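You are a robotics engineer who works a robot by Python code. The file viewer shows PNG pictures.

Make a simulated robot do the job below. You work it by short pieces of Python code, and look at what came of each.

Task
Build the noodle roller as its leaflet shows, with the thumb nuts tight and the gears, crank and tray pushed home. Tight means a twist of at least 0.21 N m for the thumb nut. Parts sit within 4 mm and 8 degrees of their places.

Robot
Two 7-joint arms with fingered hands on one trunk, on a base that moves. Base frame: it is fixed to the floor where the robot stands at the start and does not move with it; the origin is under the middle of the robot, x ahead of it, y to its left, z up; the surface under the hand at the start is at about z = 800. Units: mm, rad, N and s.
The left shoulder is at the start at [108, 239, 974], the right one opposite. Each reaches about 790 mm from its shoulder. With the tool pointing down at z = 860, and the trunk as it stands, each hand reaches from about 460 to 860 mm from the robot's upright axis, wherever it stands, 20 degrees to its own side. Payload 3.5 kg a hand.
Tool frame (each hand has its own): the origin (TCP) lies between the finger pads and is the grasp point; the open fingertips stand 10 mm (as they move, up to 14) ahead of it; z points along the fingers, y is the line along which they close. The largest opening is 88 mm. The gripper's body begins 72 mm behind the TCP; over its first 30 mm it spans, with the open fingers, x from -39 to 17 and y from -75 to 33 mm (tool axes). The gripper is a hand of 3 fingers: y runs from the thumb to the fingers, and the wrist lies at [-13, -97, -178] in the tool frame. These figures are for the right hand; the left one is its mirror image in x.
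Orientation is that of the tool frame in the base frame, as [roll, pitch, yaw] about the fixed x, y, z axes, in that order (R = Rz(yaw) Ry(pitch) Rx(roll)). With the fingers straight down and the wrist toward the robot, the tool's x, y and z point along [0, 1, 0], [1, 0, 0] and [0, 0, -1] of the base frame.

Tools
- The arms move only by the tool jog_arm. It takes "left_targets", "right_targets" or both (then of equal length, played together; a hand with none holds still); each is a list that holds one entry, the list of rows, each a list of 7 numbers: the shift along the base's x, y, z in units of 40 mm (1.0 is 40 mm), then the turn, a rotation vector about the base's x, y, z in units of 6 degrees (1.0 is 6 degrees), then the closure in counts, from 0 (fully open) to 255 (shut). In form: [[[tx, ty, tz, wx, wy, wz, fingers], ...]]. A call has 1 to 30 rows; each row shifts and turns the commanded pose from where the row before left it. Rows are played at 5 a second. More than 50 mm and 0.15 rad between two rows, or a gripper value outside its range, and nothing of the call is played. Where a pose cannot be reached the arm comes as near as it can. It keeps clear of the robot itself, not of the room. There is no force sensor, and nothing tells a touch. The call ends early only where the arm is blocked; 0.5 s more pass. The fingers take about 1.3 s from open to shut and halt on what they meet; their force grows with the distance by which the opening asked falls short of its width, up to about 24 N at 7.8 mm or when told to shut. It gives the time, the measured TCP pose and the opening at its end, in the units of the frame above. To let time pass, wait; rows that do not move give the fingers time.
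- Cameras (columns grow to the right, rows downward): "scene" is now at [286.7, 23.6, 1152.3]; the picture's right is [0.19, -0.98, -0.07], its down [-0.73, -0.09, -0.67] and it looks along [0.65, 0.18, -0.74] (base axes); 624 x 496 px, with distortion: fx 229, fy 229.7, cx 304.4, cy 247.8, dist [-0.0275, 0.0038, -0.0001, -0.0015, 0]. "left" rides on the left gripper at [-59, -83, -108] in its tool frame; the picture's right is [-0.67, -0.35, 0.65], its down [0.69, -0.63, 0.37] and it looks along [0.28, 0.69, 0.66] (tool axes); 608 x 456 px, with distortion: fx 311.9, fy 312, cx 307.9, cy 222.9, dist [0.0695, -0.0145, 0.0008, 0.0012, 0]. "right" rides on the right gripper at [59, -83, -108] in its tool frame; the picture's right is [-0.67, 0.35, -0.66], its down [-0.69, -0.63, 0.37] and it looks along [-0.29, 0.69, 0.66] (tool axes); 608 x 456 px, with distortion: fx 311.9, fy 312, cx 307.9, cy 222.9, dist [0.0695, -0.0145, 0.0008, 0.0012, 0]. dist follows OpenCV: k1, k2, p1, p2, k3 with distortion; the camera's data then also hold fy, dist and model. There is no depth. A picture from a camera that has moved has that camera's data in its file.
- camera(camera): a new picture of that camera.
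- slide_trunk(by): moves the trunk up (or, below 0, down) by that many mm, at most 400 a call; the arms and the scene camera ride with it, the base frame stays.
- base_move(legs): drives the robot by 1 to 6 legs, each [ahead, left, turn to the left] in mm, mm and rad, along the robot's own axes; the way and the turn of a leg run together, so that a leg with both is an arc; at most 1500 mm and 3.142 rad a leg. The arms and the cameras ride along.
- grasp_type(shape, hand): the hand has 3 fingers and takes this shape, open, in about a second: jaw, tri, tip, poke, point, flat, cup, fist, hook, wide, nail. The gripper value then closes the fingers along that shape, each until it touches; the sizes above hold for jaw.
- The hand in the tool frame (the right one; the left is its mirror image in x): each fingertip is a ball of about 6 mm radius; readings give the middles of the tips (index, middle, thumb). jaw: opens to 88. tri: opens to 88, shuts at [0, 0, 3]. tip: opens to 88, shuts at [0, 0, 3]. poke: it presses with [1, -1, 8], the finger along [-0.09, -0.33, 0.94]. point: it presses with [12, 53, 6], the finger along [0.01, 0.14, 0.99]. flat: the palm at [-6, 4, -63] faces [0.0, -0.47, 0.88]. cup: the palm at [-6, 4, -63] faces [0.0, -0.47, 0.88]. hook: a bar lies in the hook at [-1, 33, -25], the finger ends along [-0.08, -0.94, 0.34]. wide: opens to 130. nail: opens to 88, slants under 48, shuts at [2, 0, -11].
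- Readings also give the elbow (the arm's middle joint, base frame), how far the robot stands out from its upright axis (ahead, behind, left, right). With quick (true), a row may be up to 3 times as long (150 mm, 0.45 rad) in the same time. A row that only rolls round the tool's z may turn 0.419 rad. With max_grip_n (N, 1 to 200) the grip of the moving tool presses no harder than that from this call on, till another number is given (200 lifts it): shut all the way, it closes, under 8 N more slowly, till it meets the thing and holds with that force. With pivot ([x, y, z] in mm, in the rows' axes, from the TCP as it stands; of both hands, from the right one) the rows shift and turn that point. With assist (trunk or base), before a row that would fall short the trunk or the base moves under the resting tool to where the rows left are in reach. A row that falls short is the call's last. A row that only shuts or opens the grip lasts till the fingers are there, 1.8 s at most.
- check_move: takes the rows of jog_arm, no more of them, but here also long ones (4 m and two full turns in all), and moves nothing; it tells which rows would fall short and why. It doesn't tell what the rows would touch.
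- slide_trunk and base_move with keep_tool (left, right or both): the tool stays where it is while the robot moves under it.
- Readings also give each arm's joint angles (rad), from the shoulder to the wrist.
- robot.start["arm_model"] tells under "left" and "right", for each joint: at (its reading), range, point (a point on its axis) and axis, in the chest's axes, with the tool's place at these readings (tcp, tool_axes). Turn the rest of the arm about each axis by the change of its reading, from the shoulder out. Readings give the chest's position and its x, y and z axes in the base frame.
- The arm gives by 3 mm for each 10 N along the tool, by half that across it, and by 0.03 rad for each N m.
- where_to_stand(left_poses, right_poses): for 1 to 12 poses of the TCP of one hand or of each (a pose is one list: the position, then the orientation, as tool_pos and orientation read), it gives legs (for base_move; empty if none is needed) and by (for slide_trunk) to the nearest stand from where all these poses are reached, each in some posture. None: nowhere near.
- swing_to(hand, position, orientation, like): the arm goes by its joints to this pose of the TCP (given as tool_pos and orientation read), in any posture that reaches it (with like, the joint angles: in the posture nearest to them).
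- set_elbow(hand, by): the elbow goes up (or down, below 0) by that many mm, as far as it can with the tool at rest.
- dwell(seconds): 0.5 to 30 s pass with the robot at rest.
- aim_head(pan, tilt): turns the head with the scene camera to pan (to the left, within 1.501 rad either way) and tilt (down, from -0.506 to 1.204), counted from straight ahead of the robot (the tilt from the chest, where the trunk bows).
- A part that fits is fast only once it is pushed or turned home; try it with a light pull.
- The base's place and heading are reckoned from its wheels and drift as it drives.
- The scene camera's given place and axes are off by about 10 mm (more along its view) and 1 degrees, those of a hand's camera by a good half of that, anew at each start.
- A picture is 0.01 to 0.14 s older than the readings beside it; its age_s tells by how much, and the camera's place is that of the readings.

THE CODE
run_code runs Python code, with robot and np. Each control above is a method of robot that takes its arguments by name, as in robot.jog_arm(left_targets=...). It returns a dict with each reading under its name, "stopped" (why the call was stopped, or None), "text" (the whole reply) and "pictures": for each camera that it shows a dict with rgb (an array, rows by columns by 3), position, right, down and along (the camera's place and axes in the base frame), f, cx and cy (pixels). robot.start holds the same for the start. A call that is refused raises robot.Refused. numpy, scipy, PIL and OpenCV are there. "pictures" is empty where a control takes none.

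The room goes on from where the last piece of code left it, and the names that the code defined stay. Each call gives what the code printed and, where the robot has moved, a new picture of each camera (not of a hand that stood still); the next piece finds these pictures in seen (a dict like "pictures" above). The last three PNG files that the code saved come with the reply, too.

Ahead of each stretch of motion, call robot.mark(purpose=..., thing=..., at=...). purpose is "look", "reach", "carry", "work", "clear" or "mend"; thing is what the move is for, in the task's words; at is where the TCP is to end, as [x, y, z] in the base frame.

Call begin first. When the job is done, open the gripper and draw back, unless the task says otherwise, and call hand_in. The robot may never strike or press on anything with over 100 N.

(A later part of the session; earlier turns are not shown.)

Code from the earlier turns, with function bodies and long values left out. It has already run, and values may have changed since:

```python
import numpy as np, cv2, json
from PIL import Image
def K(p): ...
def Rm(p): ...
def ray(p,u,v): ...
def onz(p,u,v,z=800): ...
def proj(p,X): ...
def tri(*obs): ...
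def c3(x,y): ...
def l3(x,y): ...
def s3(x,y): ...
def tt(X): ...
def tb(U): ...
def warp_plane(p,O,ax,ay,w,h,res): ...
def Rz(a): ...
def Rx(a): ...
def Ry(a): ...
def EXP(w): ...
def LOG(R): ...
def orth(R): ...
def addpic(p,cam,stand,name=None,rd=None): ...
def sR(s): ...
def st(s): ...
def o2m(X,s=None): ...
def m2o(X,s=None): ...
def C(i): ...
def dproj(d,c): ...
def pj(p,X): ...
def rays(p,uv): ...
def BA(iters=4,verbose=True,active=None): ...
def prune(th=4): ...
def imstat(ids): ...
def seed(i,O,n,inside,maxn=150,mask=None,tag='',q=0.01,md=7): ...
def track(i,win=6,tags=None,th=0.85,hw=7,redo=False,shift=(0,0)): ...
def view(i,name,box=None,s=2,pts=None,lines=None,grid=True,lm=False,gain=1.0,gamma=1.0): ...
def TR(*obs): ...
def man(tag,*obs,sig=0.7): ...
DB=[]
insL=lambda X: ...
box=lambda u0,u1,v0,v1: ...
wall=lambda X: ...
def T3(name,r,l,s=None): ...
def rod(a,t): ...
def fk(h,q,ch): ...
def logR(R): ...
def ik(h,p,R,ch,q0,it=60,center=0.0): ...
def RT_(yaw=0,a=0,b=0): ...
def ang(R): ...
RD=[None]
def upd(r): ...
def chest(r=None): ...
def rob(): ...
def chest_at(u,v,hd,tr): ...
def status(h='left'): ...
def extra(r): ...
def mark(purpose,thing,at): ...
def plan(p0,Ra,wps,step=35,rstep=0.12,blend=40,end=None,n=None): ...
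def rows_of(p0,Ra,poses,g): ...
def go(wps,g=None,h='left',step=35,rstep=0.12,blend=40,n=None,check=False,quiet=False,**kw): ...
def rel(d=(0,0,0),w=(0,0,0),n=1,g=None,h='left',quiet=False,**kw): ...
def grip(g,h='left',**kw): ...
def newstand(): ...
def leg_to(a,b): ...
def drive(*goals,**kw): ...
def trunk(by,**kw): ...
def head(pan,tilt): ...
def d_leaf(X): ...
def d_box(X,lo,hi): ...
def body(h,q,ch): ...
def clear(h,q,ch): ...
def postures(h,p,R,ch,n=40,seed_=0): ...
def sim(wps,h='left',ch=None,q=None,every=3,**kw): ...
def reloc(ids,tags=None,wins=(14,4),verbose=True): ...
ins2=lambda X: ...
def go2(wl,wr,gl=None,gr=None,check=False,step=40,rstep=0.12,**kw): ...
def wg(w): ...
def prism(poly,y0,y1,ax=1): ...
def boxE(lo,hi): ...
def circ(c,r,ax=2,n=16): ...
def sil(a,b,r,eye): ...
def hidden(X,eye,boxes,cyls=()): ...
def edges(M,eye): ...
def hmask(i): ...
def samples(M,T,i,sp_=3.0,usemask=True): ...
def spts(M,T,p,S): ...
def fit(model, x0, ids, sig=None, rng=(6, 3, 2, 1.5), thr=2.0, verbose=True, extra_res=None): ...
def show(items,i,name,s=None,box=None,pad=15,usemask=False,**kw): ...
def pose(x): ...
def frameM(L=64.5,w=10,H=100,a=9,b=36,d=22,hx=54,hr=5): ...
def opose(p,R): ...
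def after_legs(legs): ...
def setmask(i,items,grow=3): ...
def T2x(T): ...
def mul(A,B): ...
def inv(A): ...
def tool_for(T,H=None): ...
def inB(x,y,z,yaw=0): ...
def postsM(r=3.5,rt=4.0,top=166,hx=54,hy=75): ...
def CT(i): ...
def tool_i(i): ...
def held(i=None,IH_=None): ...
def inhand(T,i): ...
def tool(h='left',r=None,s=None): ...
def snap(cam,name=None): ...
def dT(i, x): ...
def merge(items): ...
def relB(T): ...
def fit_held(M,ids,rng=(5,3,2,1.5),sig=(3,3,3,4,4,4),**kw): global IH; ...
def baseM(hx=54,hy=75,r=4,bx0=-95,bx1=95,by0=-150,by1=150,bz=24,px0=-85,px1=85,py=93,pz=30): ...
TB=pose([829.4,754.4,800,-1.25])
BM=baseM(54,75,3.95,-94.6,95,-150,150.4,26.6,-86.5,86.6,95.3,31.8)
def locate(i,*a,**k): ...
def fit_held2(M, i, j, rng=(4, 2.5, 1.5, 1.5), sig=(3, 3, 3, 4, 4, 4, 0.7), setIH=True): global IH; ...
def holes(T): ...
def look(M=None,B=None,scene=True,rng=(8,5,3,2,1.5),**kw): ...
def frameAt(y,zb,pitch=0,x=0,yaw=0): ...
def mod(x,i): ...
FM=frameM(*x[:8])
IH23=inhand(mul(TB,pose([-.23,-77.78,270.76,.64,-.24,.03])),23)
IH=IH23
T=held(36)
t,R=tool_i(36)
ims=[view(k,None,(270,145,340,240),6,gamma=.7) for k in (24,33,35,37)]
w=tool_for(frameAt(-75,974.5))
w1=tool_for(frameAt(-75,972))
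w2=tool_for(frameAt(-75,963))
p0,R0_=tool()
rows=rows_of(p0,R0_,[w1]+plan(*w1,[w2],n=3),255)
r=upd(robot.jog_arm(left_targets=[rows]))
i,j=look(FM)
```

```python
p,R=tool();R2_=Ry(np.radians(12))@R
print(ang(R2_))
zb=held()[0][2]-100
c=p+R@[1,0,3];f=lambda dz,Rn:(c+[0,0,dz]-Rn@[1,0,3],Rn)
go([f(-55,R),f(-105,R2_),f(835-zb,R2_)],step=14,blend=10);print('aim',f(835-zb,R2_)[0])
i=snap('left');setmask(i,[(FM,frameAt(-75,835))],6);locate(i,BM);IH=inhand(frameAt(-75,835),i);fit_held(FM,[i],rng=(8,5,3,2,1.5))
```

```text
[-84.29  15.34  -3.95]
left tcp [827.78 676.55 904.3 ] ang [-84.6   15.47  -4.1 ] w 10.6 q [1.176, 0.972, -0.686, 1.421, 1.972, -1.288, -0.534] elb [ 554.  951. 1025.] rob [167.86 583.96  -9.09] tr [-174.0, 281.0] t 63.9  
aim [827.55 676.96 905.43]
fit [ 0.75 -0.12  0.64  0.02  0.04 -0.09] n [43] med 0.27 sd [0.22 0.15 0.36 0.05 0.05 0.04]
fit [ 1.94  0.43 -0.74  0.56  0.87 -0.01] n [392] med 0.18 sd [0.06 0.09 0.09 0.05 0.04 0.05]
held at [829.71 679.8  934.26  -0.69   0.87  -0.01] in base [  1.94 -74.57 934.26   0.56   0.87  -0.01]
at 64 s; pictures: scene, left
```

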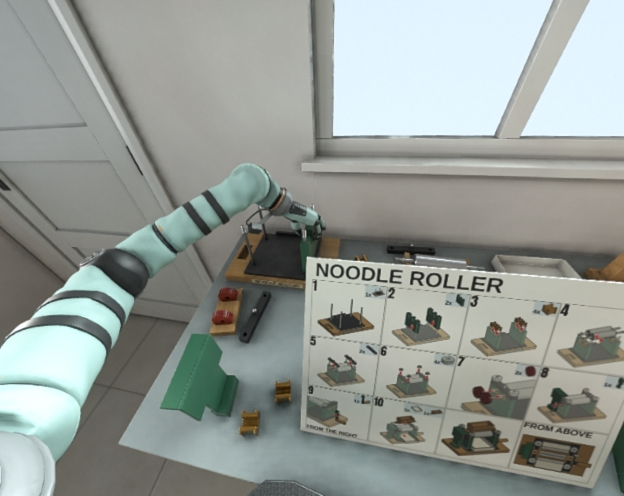

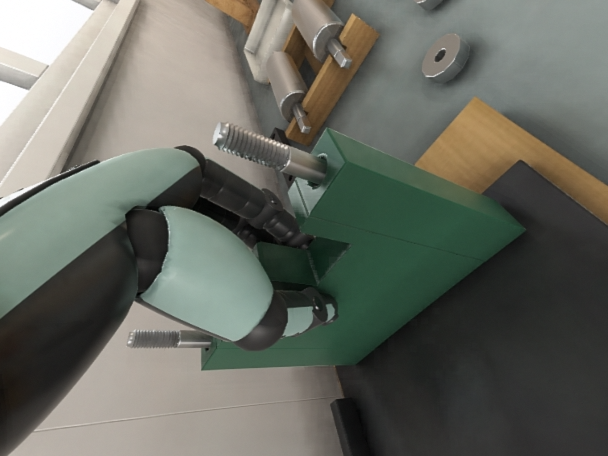

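```python
rel((0,0,-3))
mark("clear","side frame",[660,760,1125])
grip(wg(45),quiet=True)
p,R=tool()
go([(p+[0,0,110],R),([760,720,1090],RT_(-92,22))],step=35)
i=snap('left')
```

```text
left tcp [827.23 677.38 903.6 ] ang [-84.48  15.53  -4.16] w 11.1 q [1.182, 0.979, -0.705, 1.421, 1.976, -1.267, -0.543] elb [ 549.  951. 1030.] rob [167.86 583.96  -9.09] tr [-174.0, 281.0] t 64.5  
left tcp [ 761.29  720.77 1089.4 ] ang [-92.22  22.06   0.03] w 45.3 q [1.421, 1.279, -0.614, 1.66, 2.316, -1.593, -0.346] elb [ 527. 1000. 1123.] rob [167.86 583.96  -9.09] tr [-174.0, 281.0] t 68.0
at 68 s; pictures: scene, left
```

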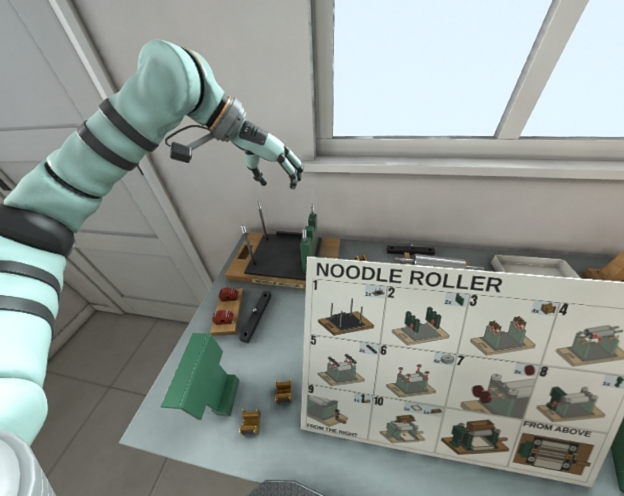

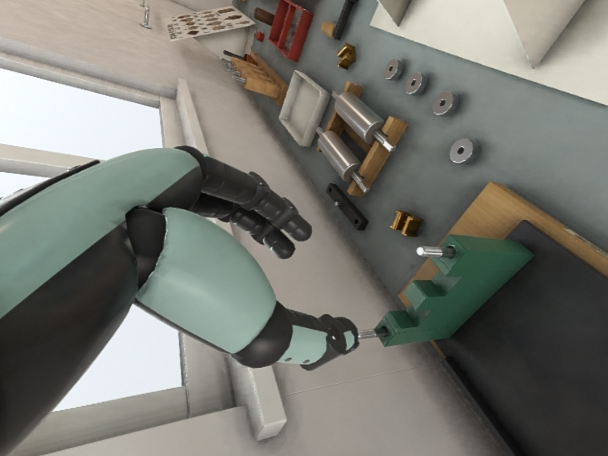

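```python
def baseM2(frames=(),posts=True):
    M=baseM(54,75,3.95,-94.6,95,-150,150.4,26.6,-86.5,86.6,95.3,31.8);M['cyl']=[]
    for b in(-1,1):
        for a in(-1,1): M['cyl'].append(([a*54,b*75,135 if b in frames else 38],[a*54,b*75,150],3.95))
    return merge([(M,pose([0,0,0,0]))]+[(FM,pose([0,75*b,131.8,0])) for b in frames])
BM=baseM2((-1,));locate(i,BM)
fit(lambda x,k:(FM,mul(TB,pose(x))),[0,-75,131.8,0,0,0],[i],sig=[1,1,2,1,1,1])
show([(BM,TB)],i,'a.png',s=4)
mark("reach","side frame",[496,142,868])
b=rob();rp=lambda x,y,z:np.array([b[0],b[1],0])+Rz(np.radians(b[2]))@[x,y,z]
go((rp(490,170,1125),RT_(-95+b[2],28)))
drive((-16,170,-20))
head(0.2,0.7)
status()
i=snap('left');j=snap('scene');reloc([i,j],wins=(20,8,4))
```

```text
fit [ 1.09 -0.48 -0.95  0.05  0.04 -0.09] n [460] med 0.29 sd [0.28 0.26 0.28 0.04 0.04 0.04]
fit [ -0.82 -74.83 132.22   0.27  -0.08   0.  ] n [278] med 0.20 sd [0.25 0.24 0.45 0.11 0.17 0.09]
left tcp [ 680.06  676.44 1126.1 ] ang [-103.96   27.79    0.09] w 45.3 q [1.456, 1.325, -0.538, 1.927, 2.388, -1.555, -0.307] elb [ 517. 1007. 1139.] rob [167.86 583.96  -9.09] tr [-174.0, 281.0] t 69.4  
robot [-16.38 165.59 -20.15] None
head [0.202, 0.7] None
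left tcp [ 500.58  159.   1125.2 ] ang [-115.08   27.73    0.03] w 45.3 q [1.456, 1.323, -0.538, 1.927, 2.389, -1.555, -0.309] elb [ 404.  515. 1142.] rob [-16.24 165.77 -20.15] tr [-174.0, 281.0] t 73.7  
44 89 [ 0.99 -0.92]; 45 635 [-1.07  0.16]; 44 84 [-0.06  0.05]; 45 626 [0. 0.]; 44 82 [-0.06  0.07]; 45 622 [-0.  0.]; BA 812 pts 5922 obs median 0.08
scene [3.23 1.12 5.72] [0.84 0.57 0.01] sd [0.48 0.61 0.71] [0.05 0.06 0.06]
left [0.31 2.29 1.42] [-0.68  0.25 -0.32] sd [0.67 0.46 0.71] [0.07 0.05 0.06]
right [-0.88 -5.98 11.33] [-0.1   0.47 -0.11] sd [0.63 0.64 0.74] [0.07 0.07 0.07]
stand 4 [ 10.04 -13.82] 0.43 sd [0.79 0.97]
44 44 left 62 0.16 [-0.29  0.17 -0.24] [-0.04 -0.04  0.05]
45 45 scene 603 0.08 [ 0.32  0.16 -0.24] [0.01 0.03 0.04]
at 74 s; pictures: scene, right, left, a.png
```

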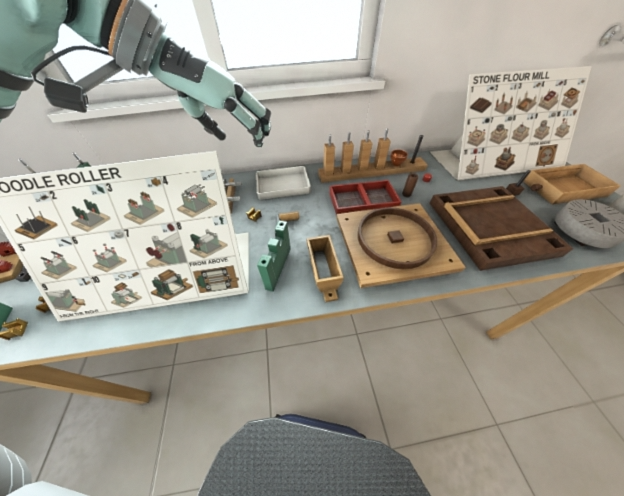

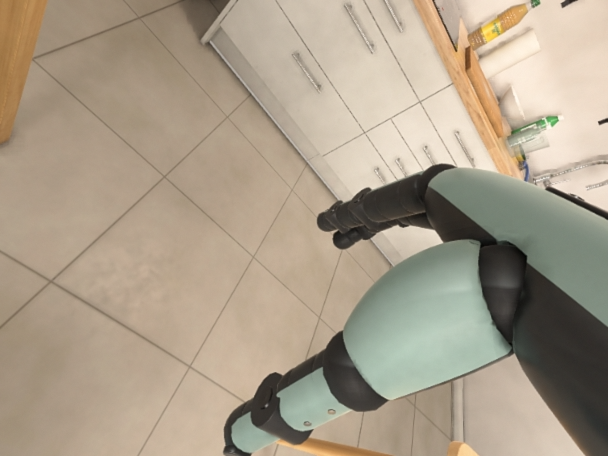

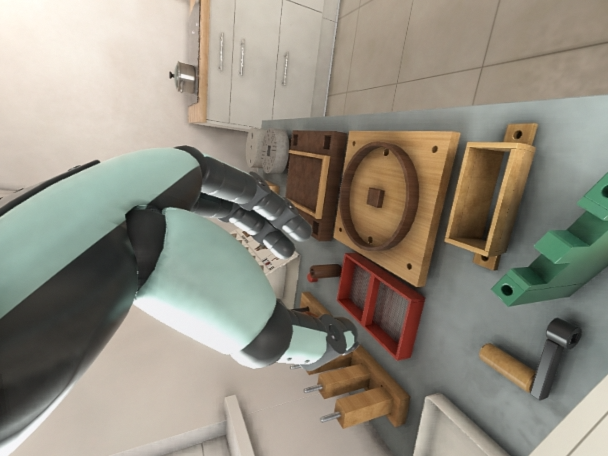

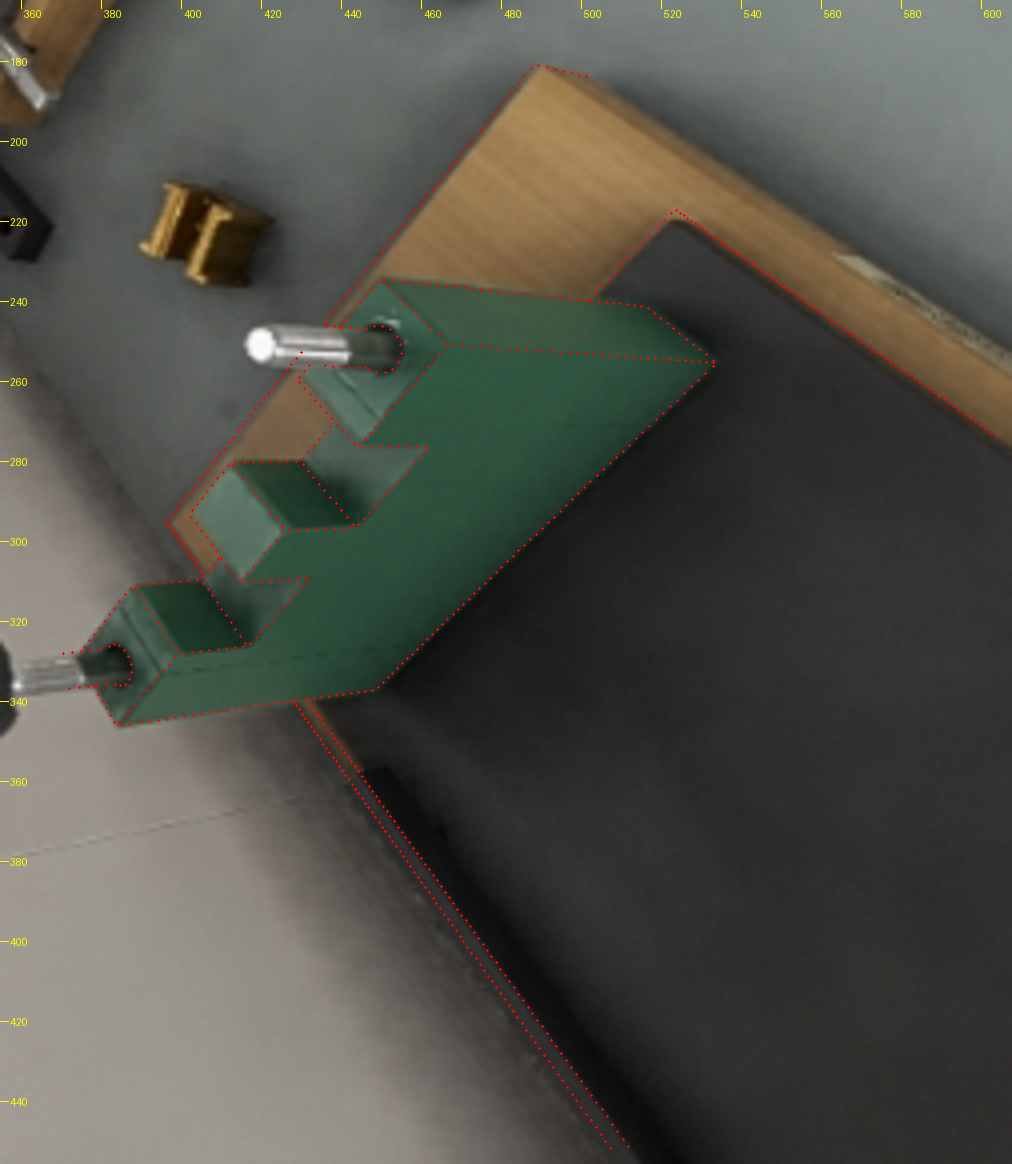

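```python
xa=fit(lambda x,k:(FM,pose(x)),[497.8,141.2,900,-25.6],[i,j,0,3,5],sig=[3,3,.5,2])
TA_=pose(xa);wA=mul(TA_,(np.array([-2.5,0,-32.5]),RT_(-90,30)));print(wA[0],ang(wA[1]))
sim([(wA[0]+[-8,4,75],wA[1]),wA],every=2)
show([(FM,TA_)],i,'a.png')
```

```text
fit [497.92 141.5  899.82 -24.66] n [222, 127, 194, 177, 133] med 0.21 sd [0.07 0.06 0.11 0.07]
[495.65 142.54 867.32] [-114.66   30.     -0.  ]
0 [ 494.  155. 1112.] e 0.0 [ 1.4   1.32 -0.52  1.96  2.35 -1.52 -0.32] elb [ 402.  513. 1131.] {'leaf': 139, 'wall': 457, 'sill': 450, 'table': 263}
2 [ 492.  152. 1047.] e 0.0 [ 1.19  1.3  -0.49  2.08  2.16 -1.38 -0.37] elb [ 396.  526. 1094.] {'leaf': 104, 'wall': 461, 'sill': 436, 'table': 234}
4 [489. 149. 981.] e 0.0 [ 1.02  1.26 -0.5   2.15  1.96 -1.26 -0.42] elb [ 387.  533. 1056.] {'leaf': 73, 'wall': 465, 'sill': 431, 'table': 196}
6 [491. 145. 916.] e 0.0 [ 0.87  1.19 -0.53  2.15  1.77 -1.17 -0.5 ] elb [ 377.  534. 1016.] {'leaf': 40, 'wall': 465, 'sill': 430, 'table': 144}
8 [496. 143. 867.] e 0.0 [ 0.78  1.12 -0.57  2.1   1.65 -1.1  -0.58] elb [368. 530. 986.] {'leaf': 12, 'wall': 459, 'sill': 428, 'table': 96}
at 74 s; pictures: a.png
```

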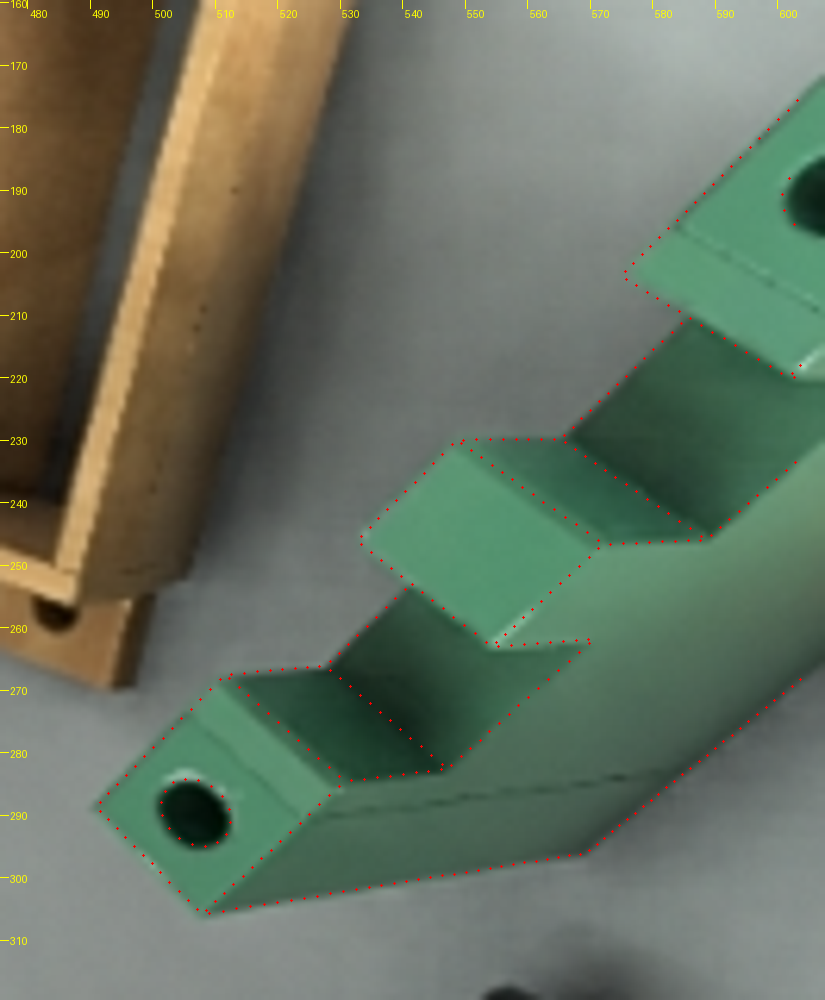

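```python
go([(wA[0]+[-3,1,70],wA[1]),wA],step=30)
i=snap('left');j=snap('scene')
reloc([i,j],wins=(4,),verbose=False)
xa2=fit(lambda x,k:(FM,pose(x)),xa,[i],sig=[3,3,3,2]);print(inhand(pose(xa2),i))
```

```text
left tcp [496.49 142.3  865.  ] ang [-115.07   29.91    0.32] w 44.8 q [0.801, 1.141, -0.606, 2.119, 1.642, -1.079, -0.569] elb [375. 533. 995.] rob [-15.86 162.57 -20.03] tr [-174.0, 281.0] t 76.7  
fit [497.7  140.64 900.04 -23.36] n [82] med 0.29 sd [0.26 0.62 0.23 0.3 ]
(array([ 17.88,   1.52, -28.11]), array([[ 0.87, -0.02,  0.5 ],
       [-0.02, -1.  , -0.  ],
       [ 0.5 , -0.01, -0.87]]))
at 77 s; pictures: scene, left
```

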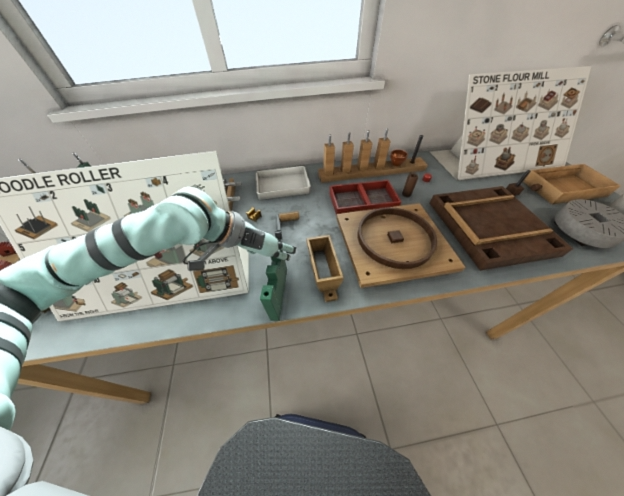

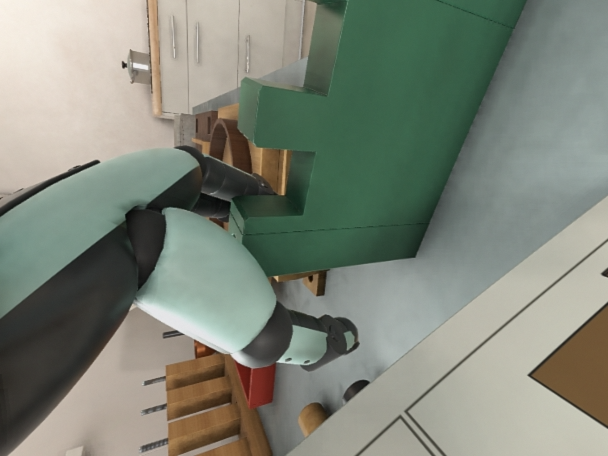

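```python
p=C(i);print([onz(p,*u,800) for u in[(415,257),(527,2)]],[onz(p,*u,900) for u in[(244,233),(253,143),(260,85)]])
p=C(j);print([onz(p,*u,900) for u in[(266,295)]])
view(j,'a.png',(200,180,340,340),7);view(45,'b.png',(200,180,340,340),7)
print(r['text'][-300:],RD[0]['text'][-300:])
```

```text
[array([494.75, 139.29, 800.  ]), array([380.92, 168.16, 800.  ])] [array([474.11, 147.24, 900.  ]), array([440.09, 154.31, 900.  ]), array([422.62, 159.61, 900.  ])]
[array([373.01, 162.81, 900.  ])]
, -2.269]
trunk travel left (down, up): [-174.0, 281.0]
robot x, y, heading: [35.0, 613.9, 0.043]
stands out: [656.0, 263.0, 513.0, 685.0]
chest position: [72.4, 616.6, 1093.9]
chest axes: [[0.9768, 0.0403, -0.2105], [-0.0412, 0.9992, 0.0003], [0.2104, 0.0084, 0.9776]]
head pan, tilt: [0.353, 0.552] , -2.269]
trunk travel left (down, up): [-174.0, 281.0]
robot x, y, heading: [-61.6, 167.3, -0.15]
stands out: [507.0, 259.0, 553.0, 686.0]
chest position: [-30.7, 162.3, 1093.5]
chest axes: [[0.9666, -0.1483, -0.209], [0.1518, 0.9884, 0.0007], [0.2065, -0.0324, 0.9779]]
head pan, tilt: [0.202, 0.7]
at 77 s; pictures: a.png, b.png
```

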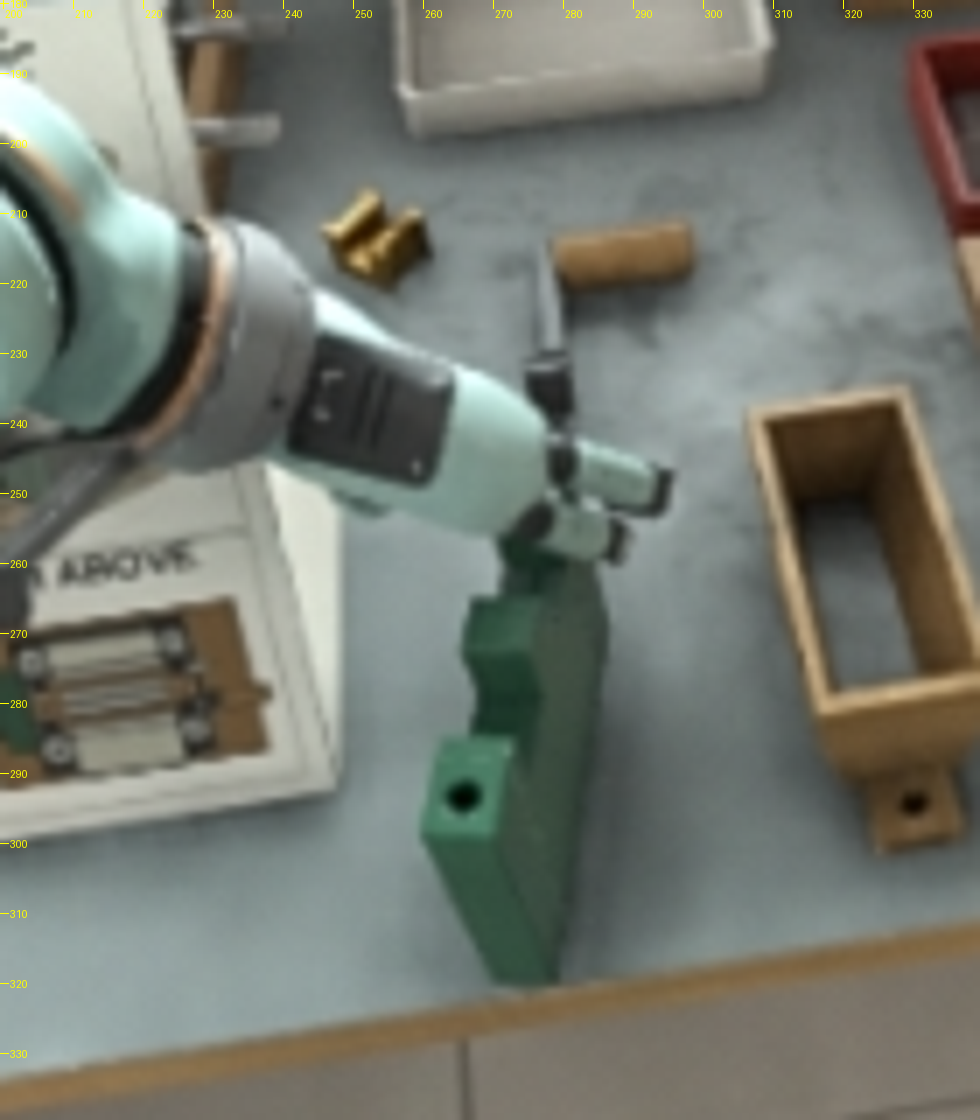

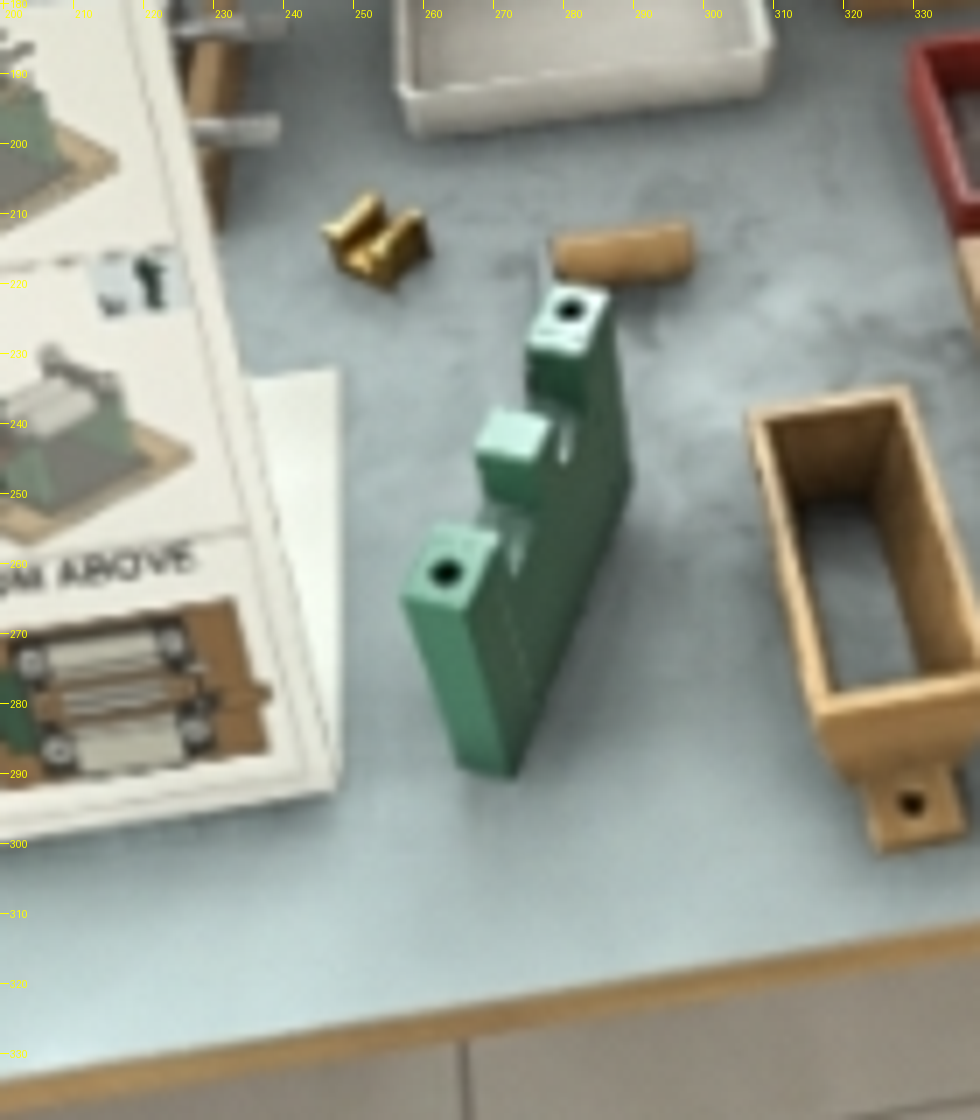

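```python
xa2=fit(lambda x,k:(FM,pose(x)),[429,147,900,-14.2,0,0],[i,j],sig=[5,5,1,3,1,1],rng=(10,6,4,2.5,1.5));TA_=pose(xa2)
t,R=tool_i(i)
for tp in RD[0]['left_fingertips']: print('tip in frame',TA_[1].T@(t+R@np.array(tp)-TA_[0]))
show([(FM,TA_)],i,'a.png',s=3);show([(FM,TA_)],j,'b.png',s=8)
```

```text
fit [429.22 150.5  901.4  -13.52  -0.53  -2.39] n [320, 122] med 0.22 sd [0.05 0.18 0.08 0.07 0.06 0.09]
tip in frame [ 58.78 -15.43 -42.76]
tip in frame [ 71.5  -20.16 -34.63]
tip in frame [ 74.64  39.43 -34.62]
at 77 s; pictures: a.png, b.png
```

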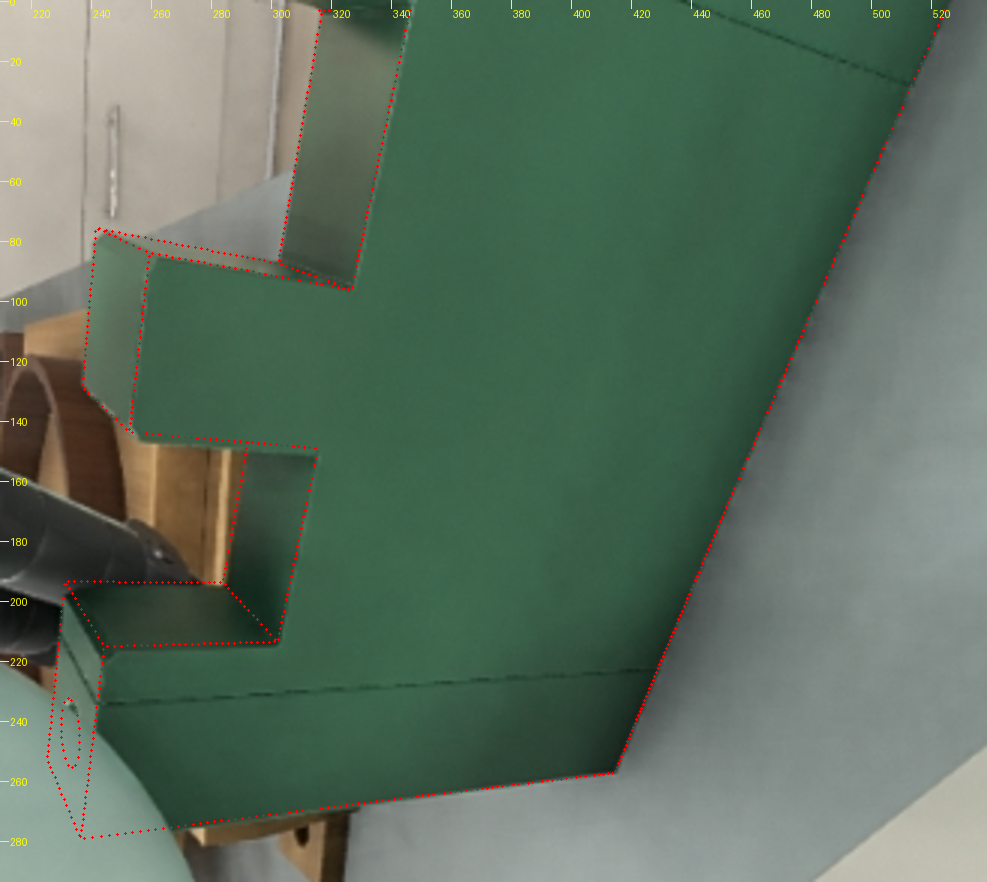

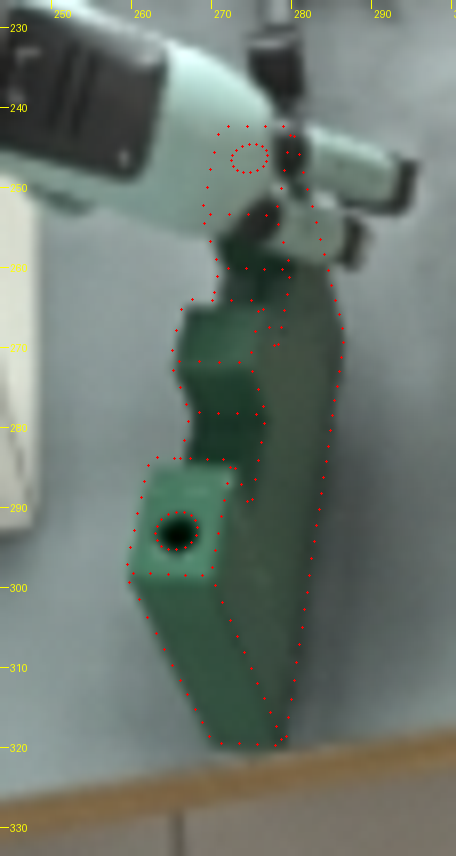

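```python
mark("mend","side frame",[429,148,870])
p,R=tool()
go((p+[-2,-8,22],RT_(-108,22)),g=wg(70),n=5)
i=snap('left');j=snap('scene');reloc([i,j],wins=(4,),verbose=False)
xa2=fit(lambda x,k:(FM,pose(x)),[429,147,900,-13.5,0,0],[i,j],sig=[5,5,1,3,1,1],rng=(10,6,4,2.5,1.5));TA_=pose(xa2)
show([(FM,TA_)],i,'a.png',s=2.5)
wA=mul(pose(xa2[:4]),(np.array([-2,0,-29.5]),RT_(-90,16)));print(wA[0],ang(wA[1]))
sim([(wA[0]+[5,0,14],wA[1]),wA],every=1)
```

```text
left tcp [494.08 134.76 887.1 ] ang [-107.97   21.89   -0.09] w 70.1 q [0.944, 1.141, -0.66, 2.098, 1.721, -1.19, -0.302] elb [ 390.  517. 1016.] rob [-16.06 162.49 -20.03] tr [-174.0, 281.0] t 78.0  
fit [428.14 147.   899.9  -13.78  -0.23  -0.16] n [450, 136] med 0.22 sd [0.05 0.08 0.07 0.05 0.06 0.04]
[426.2  147.47 870.4 ] [-103.78   16.      0.  ]
0 [477. 136. 889.] e 0.0 [ 0.94  1.16 -0.67  2.14  1.71 -1.19 -0.25] elb [ 387.  520. 1017.] {'leaf': 38, 'wall': 470, 'sill': 435, 'table': 121}
1 [453. 142. 887.] e 0.0 [ 0.92  1.19 -0.68  2.22  1.69 -1.19 -0.13] elb [ 383.  527. 1021.] {'leaf': 54, 'wall': 491, 'sill': 457, 'table': 119}
2 [431. 147. 881.] e 0.0 [ 0.9   1.21 -0.69  2.29  1.66 -1.19 -0.04] elb [ 379.  533. 1023.] {'leaf': 67, 'wall': 510, 'sill': 476, 'table': 114}
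3 [426. 147. 870.] e 0.0 [ 0.88  1.2  -0.7   2.3   1.61 -1.17 -0.03] elb [ 376.  534. 1016.] {'leaf': 66, 'wall': 515, 'sill': 480, 'table': 103}
at 78 s; pictures: scene, left, a.png
```

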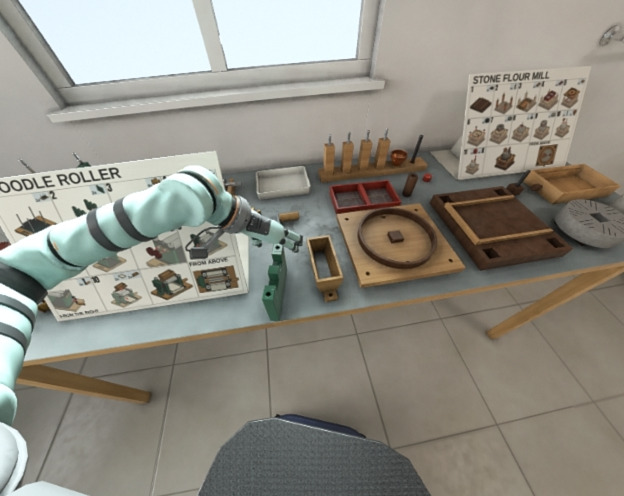

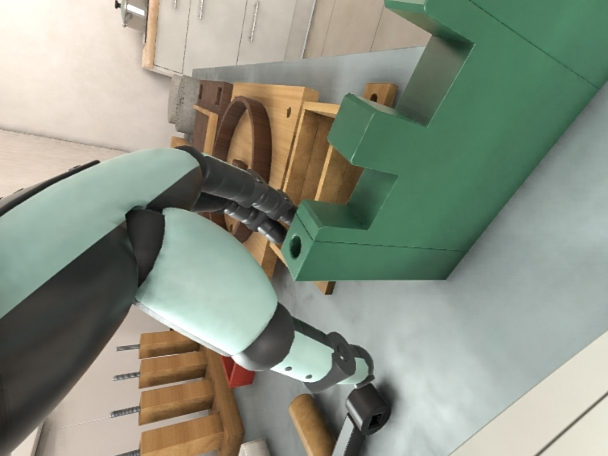

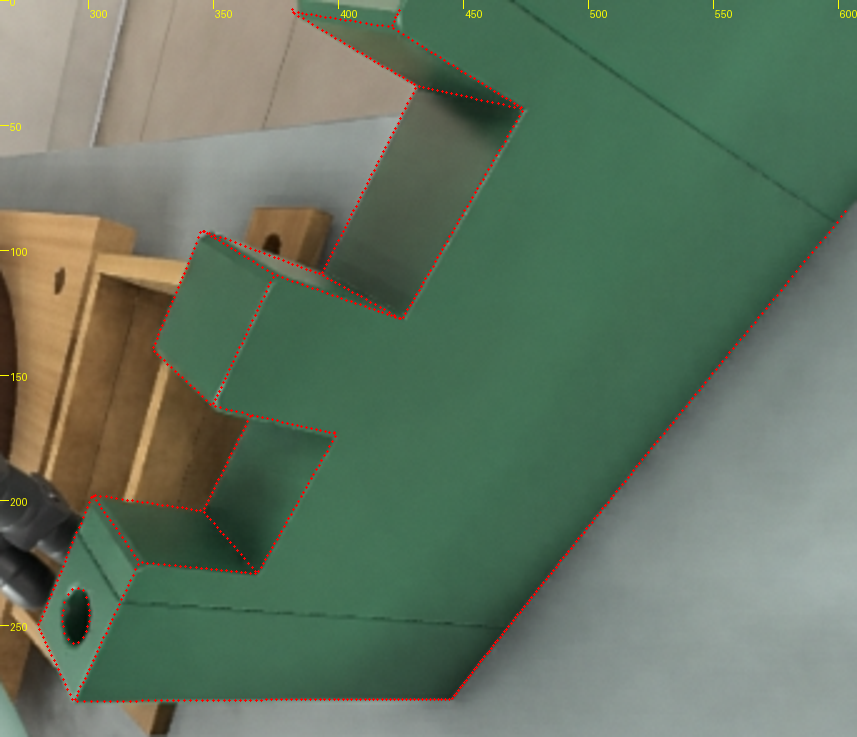

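```python
mark("reach","side frame",wA[0])
go([(wA[0]+[3,0,15],wA[1]),wA],step=12,blend=8)
i=snap('left');IH=inhand(TA_,i);fit_held(FM,[i]);print(IH[0])
```

```text
left tcp [424.44 148.   871.2 ] ang [-103.58   16.1    -0.15] w 70.1 q [0.866, 1.192, -0.681, 2.323, 1.604, -1.201, 0.005] elb [ 378.  536. 1011.] rob [-16.18 162.42 -20.05] tr [-174.0, 281.0] t 79.8  
fit [-0.61  0.38  1.72 -0.16  0.15 -0.2 ] n [369] med 0.19 sd [0.05 0.1  0.08 0.05 0.04 0.06]
held at [427.63 147.52 901.61 -13.94  -0.08  -0.35] in base [-388.44 -615.5   901.61  -12.69   -0.08   -0.35]
[ 10.55  -0.3  -27.68]
at 80 s; pictures: scene, left
```

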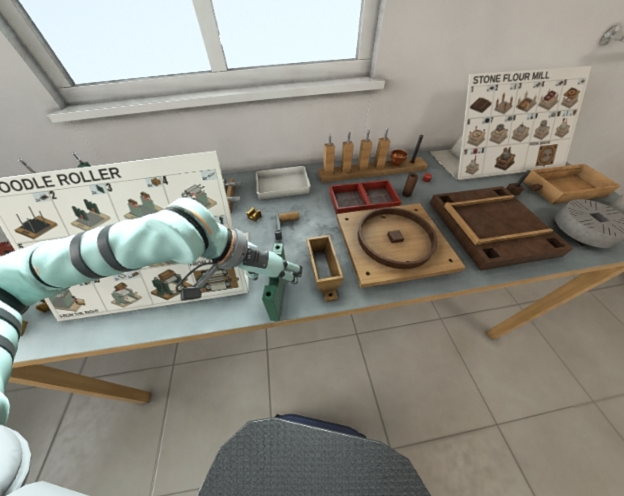

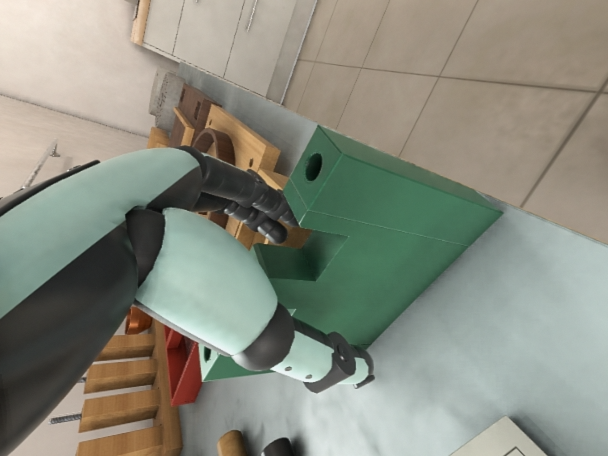

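```python
grip(255,max_grip_n=18);print(RD[0]['left_fingertips'])
mark("carry","side frame",[829,829,902])
p,R=tool();b=rob()
go([(p+[0,0,120],R),(rp(480,290,1165),RT_(-80+b[2],16))],step=32,blend=80)
i=snap('left');fit_held(FM,[i],rng=(8,5,3,2,1.5));print(IH[0],RD[0]['left_fingertips'])
```

```text
left tcp [424.2  147.84 871.2 ] ang [-103.58   16.16   -0.15] w 14.6 q [0.866, 1.192, -0.681, 2.323, 1.604, -1.201, 0.003] elb [ 378.  536. 1011.] rob [-16.18 162.42 -20.05] tr [-174.0, 281.0] t 82.7  
[[-3.8, 12.2, 3.0], [9.2, 13.3, 3.3], [0.4, -14.9, 2.3]]
left tcp [ 532.38  269.27 1165.5 ] ang [-100.31   15.93    0.26] w 13.6 q [1.487, 1.524, -0.527, 1.682, 2.7, -1.862, -0.159] elb [ 368.  552. 1171.] rob [-16.18 162.42 -20.05] tr [-174.0, 281.0] t 86.4  
fit [ 2.16  1.88 -1.57  0.58  3.14  0.16] n [412] med 0.21 sd [0.05 0.09 0.08 0.05 0.04 0.05]
held at [ 540.56  271.27 1193.6    -9.93    3.17    0.19] in base [-278.23 -489.32 1193.6    -8.68    3.17    0.19]
[ 12.2   -2.16 -25.56] [[-3.7, 12.0, 4.2], [9.2, 13.3, 3.3], [0.4, -14.9, 2.3]]
at 86 s; pictures: scene, left
```

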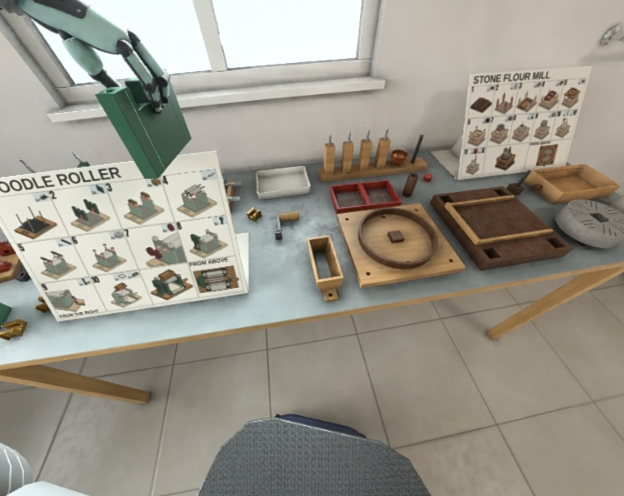

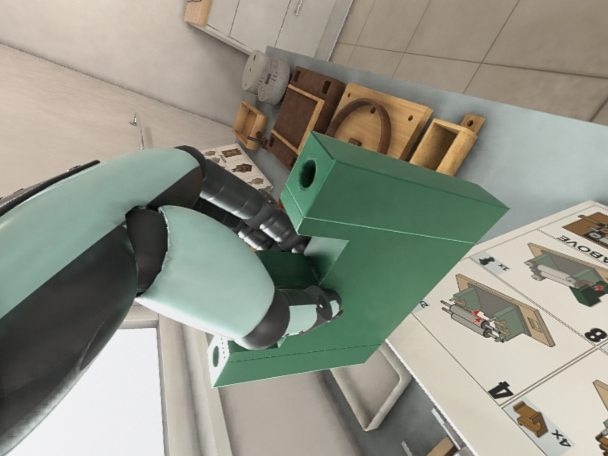

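```python
drive((180,592,-10))
head(0.35,0.55)
i=snap('left');j=snap('scene');setmask(j,[(FM,held(i))],6);reloc([j],wins=(20,8,4),verbose=False);print(rob())
DB[j].pop('mask');i,j=look(FM)
w=tool_for(frameAt(75,985));print(w[0],ang(w[1]));q=sim([(w[0]+[-10,0,40],w[1]),w],every=2)
```

```text
robot [179.33 592.86  -9.91] None
head [0.351, 0.55] None
[177.7  599.95 -10.11]
pics 54 55 d [ 0.07 -0.42  0.26]
fit [ 0.99 -0.83 -0.42  1.15 -0.41 -0.04 -0.92] n [419, 168] med 0.20 sd [0.1  0.09 0.07 0.04 0.04 0.05 0.12]
in base [-119.81   42.57 1193.49    2.47    2.82    0.15]
[ 826.66  828.32 1057.29] [-92.64  18.74   0.14]
0 [ 714.  801. 1161.] e 0.0 [ 1.46  1.5  -0.52  1.65  2.67 -1.87 -0.19] elb [ 499. 1044. 1164.] {'leaf': 215, 'wall': 239, 'sill': 275, 'table': 243}
2 [ 764.  814. 1130.] e 0.0 [ 1.39  1.39 -0.48  1.49  2.58 -1.89 -0.34] elb [ 521. 1030. 1140.] {'leaf': 231, 'wall': 191, 'sill': 224, 'table': 242}
4 [ 811.  827. 1098.] e 0.0 [ 1.36  1.26 -0.45  1.3   2.48 -1.94 -0.48] elb [ 543. 1009. 1117.] {'leaf': 248, 'wall': 144, 'sill': 178, 'table': 241}
6 [ 827.  828. 1057.] e 0.0 [ 1.26  1.2  -0.38  1.28  2.39 -1.9  -0.56] elb [ 548. 1005. 1090.] {'leaf': 245, 'wall': 129, 'sill': 149, 'table': 232}
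at 91 s; pictures: scene, right, left
```

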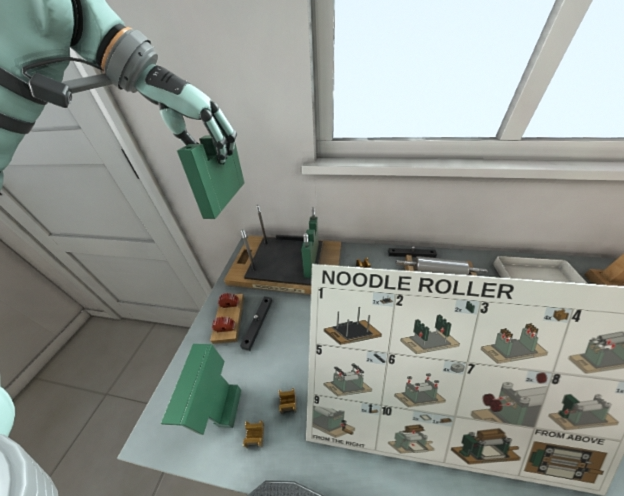

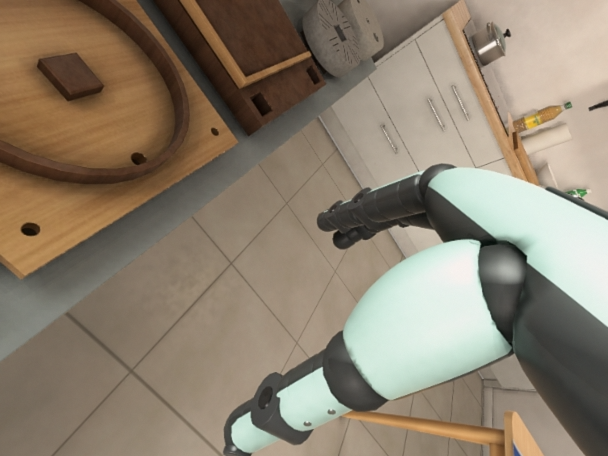

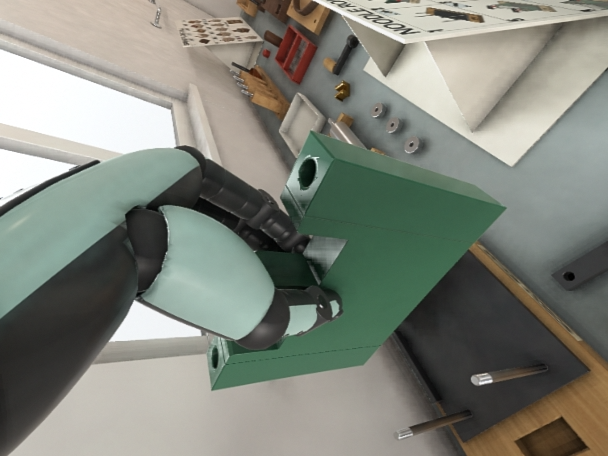

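```python
w=tool_for(frameAt(75,978))
p0,R0_=tool();ps=plan(p0,R0_,[(w[0]+[-5,0,45],w[1]),(w[0]+[0,0,8],w[1])],step=28)+[w,w]
r=upd(robot.jog_arm(left_targets=[rows_of(p0,R0_,ps,255)]));status()
i,j=look(FM);T=held(i);print(holes(T))
show([(FM,T),(BM,TB)],i,'a.png',box=(200,100,608,420),s=3);show([(FM,T),(BM,TB)],j,'b.png',box=(215,140,330,290),s=7)
```

```text
left tcp [ 827.71  830.19 1050.6 ] ang [-92.83  18.96   0.26] w 12.9 q [1.281, 1.271, -0.499, 1.319, 2.431, -1.791, -0.616] elb [ 539. 1019. 1103.] rob [177.7  599.95 -10.11] tr [-173.0, 281.0] t 93.8  
pics 56 57 d [-0.4  -1.5  -1.05]
fit [ 0.78  0.1   0.23 -0.4   2.09  0.71 -0.5 ] n [413, 121] med 0.16 sd [0.18 0.17 0.12 0.05 0.04 0.05 0.2 ]
in base [   0.46   75.5  1080.14   -0.47    2.07    0.7 ]
[array([-57.1 ,  77.19, 182.16]), array([ 50.83,  76.31, 178.26])]
at 94 s; pictures: scene, left, a.png, b.png
```

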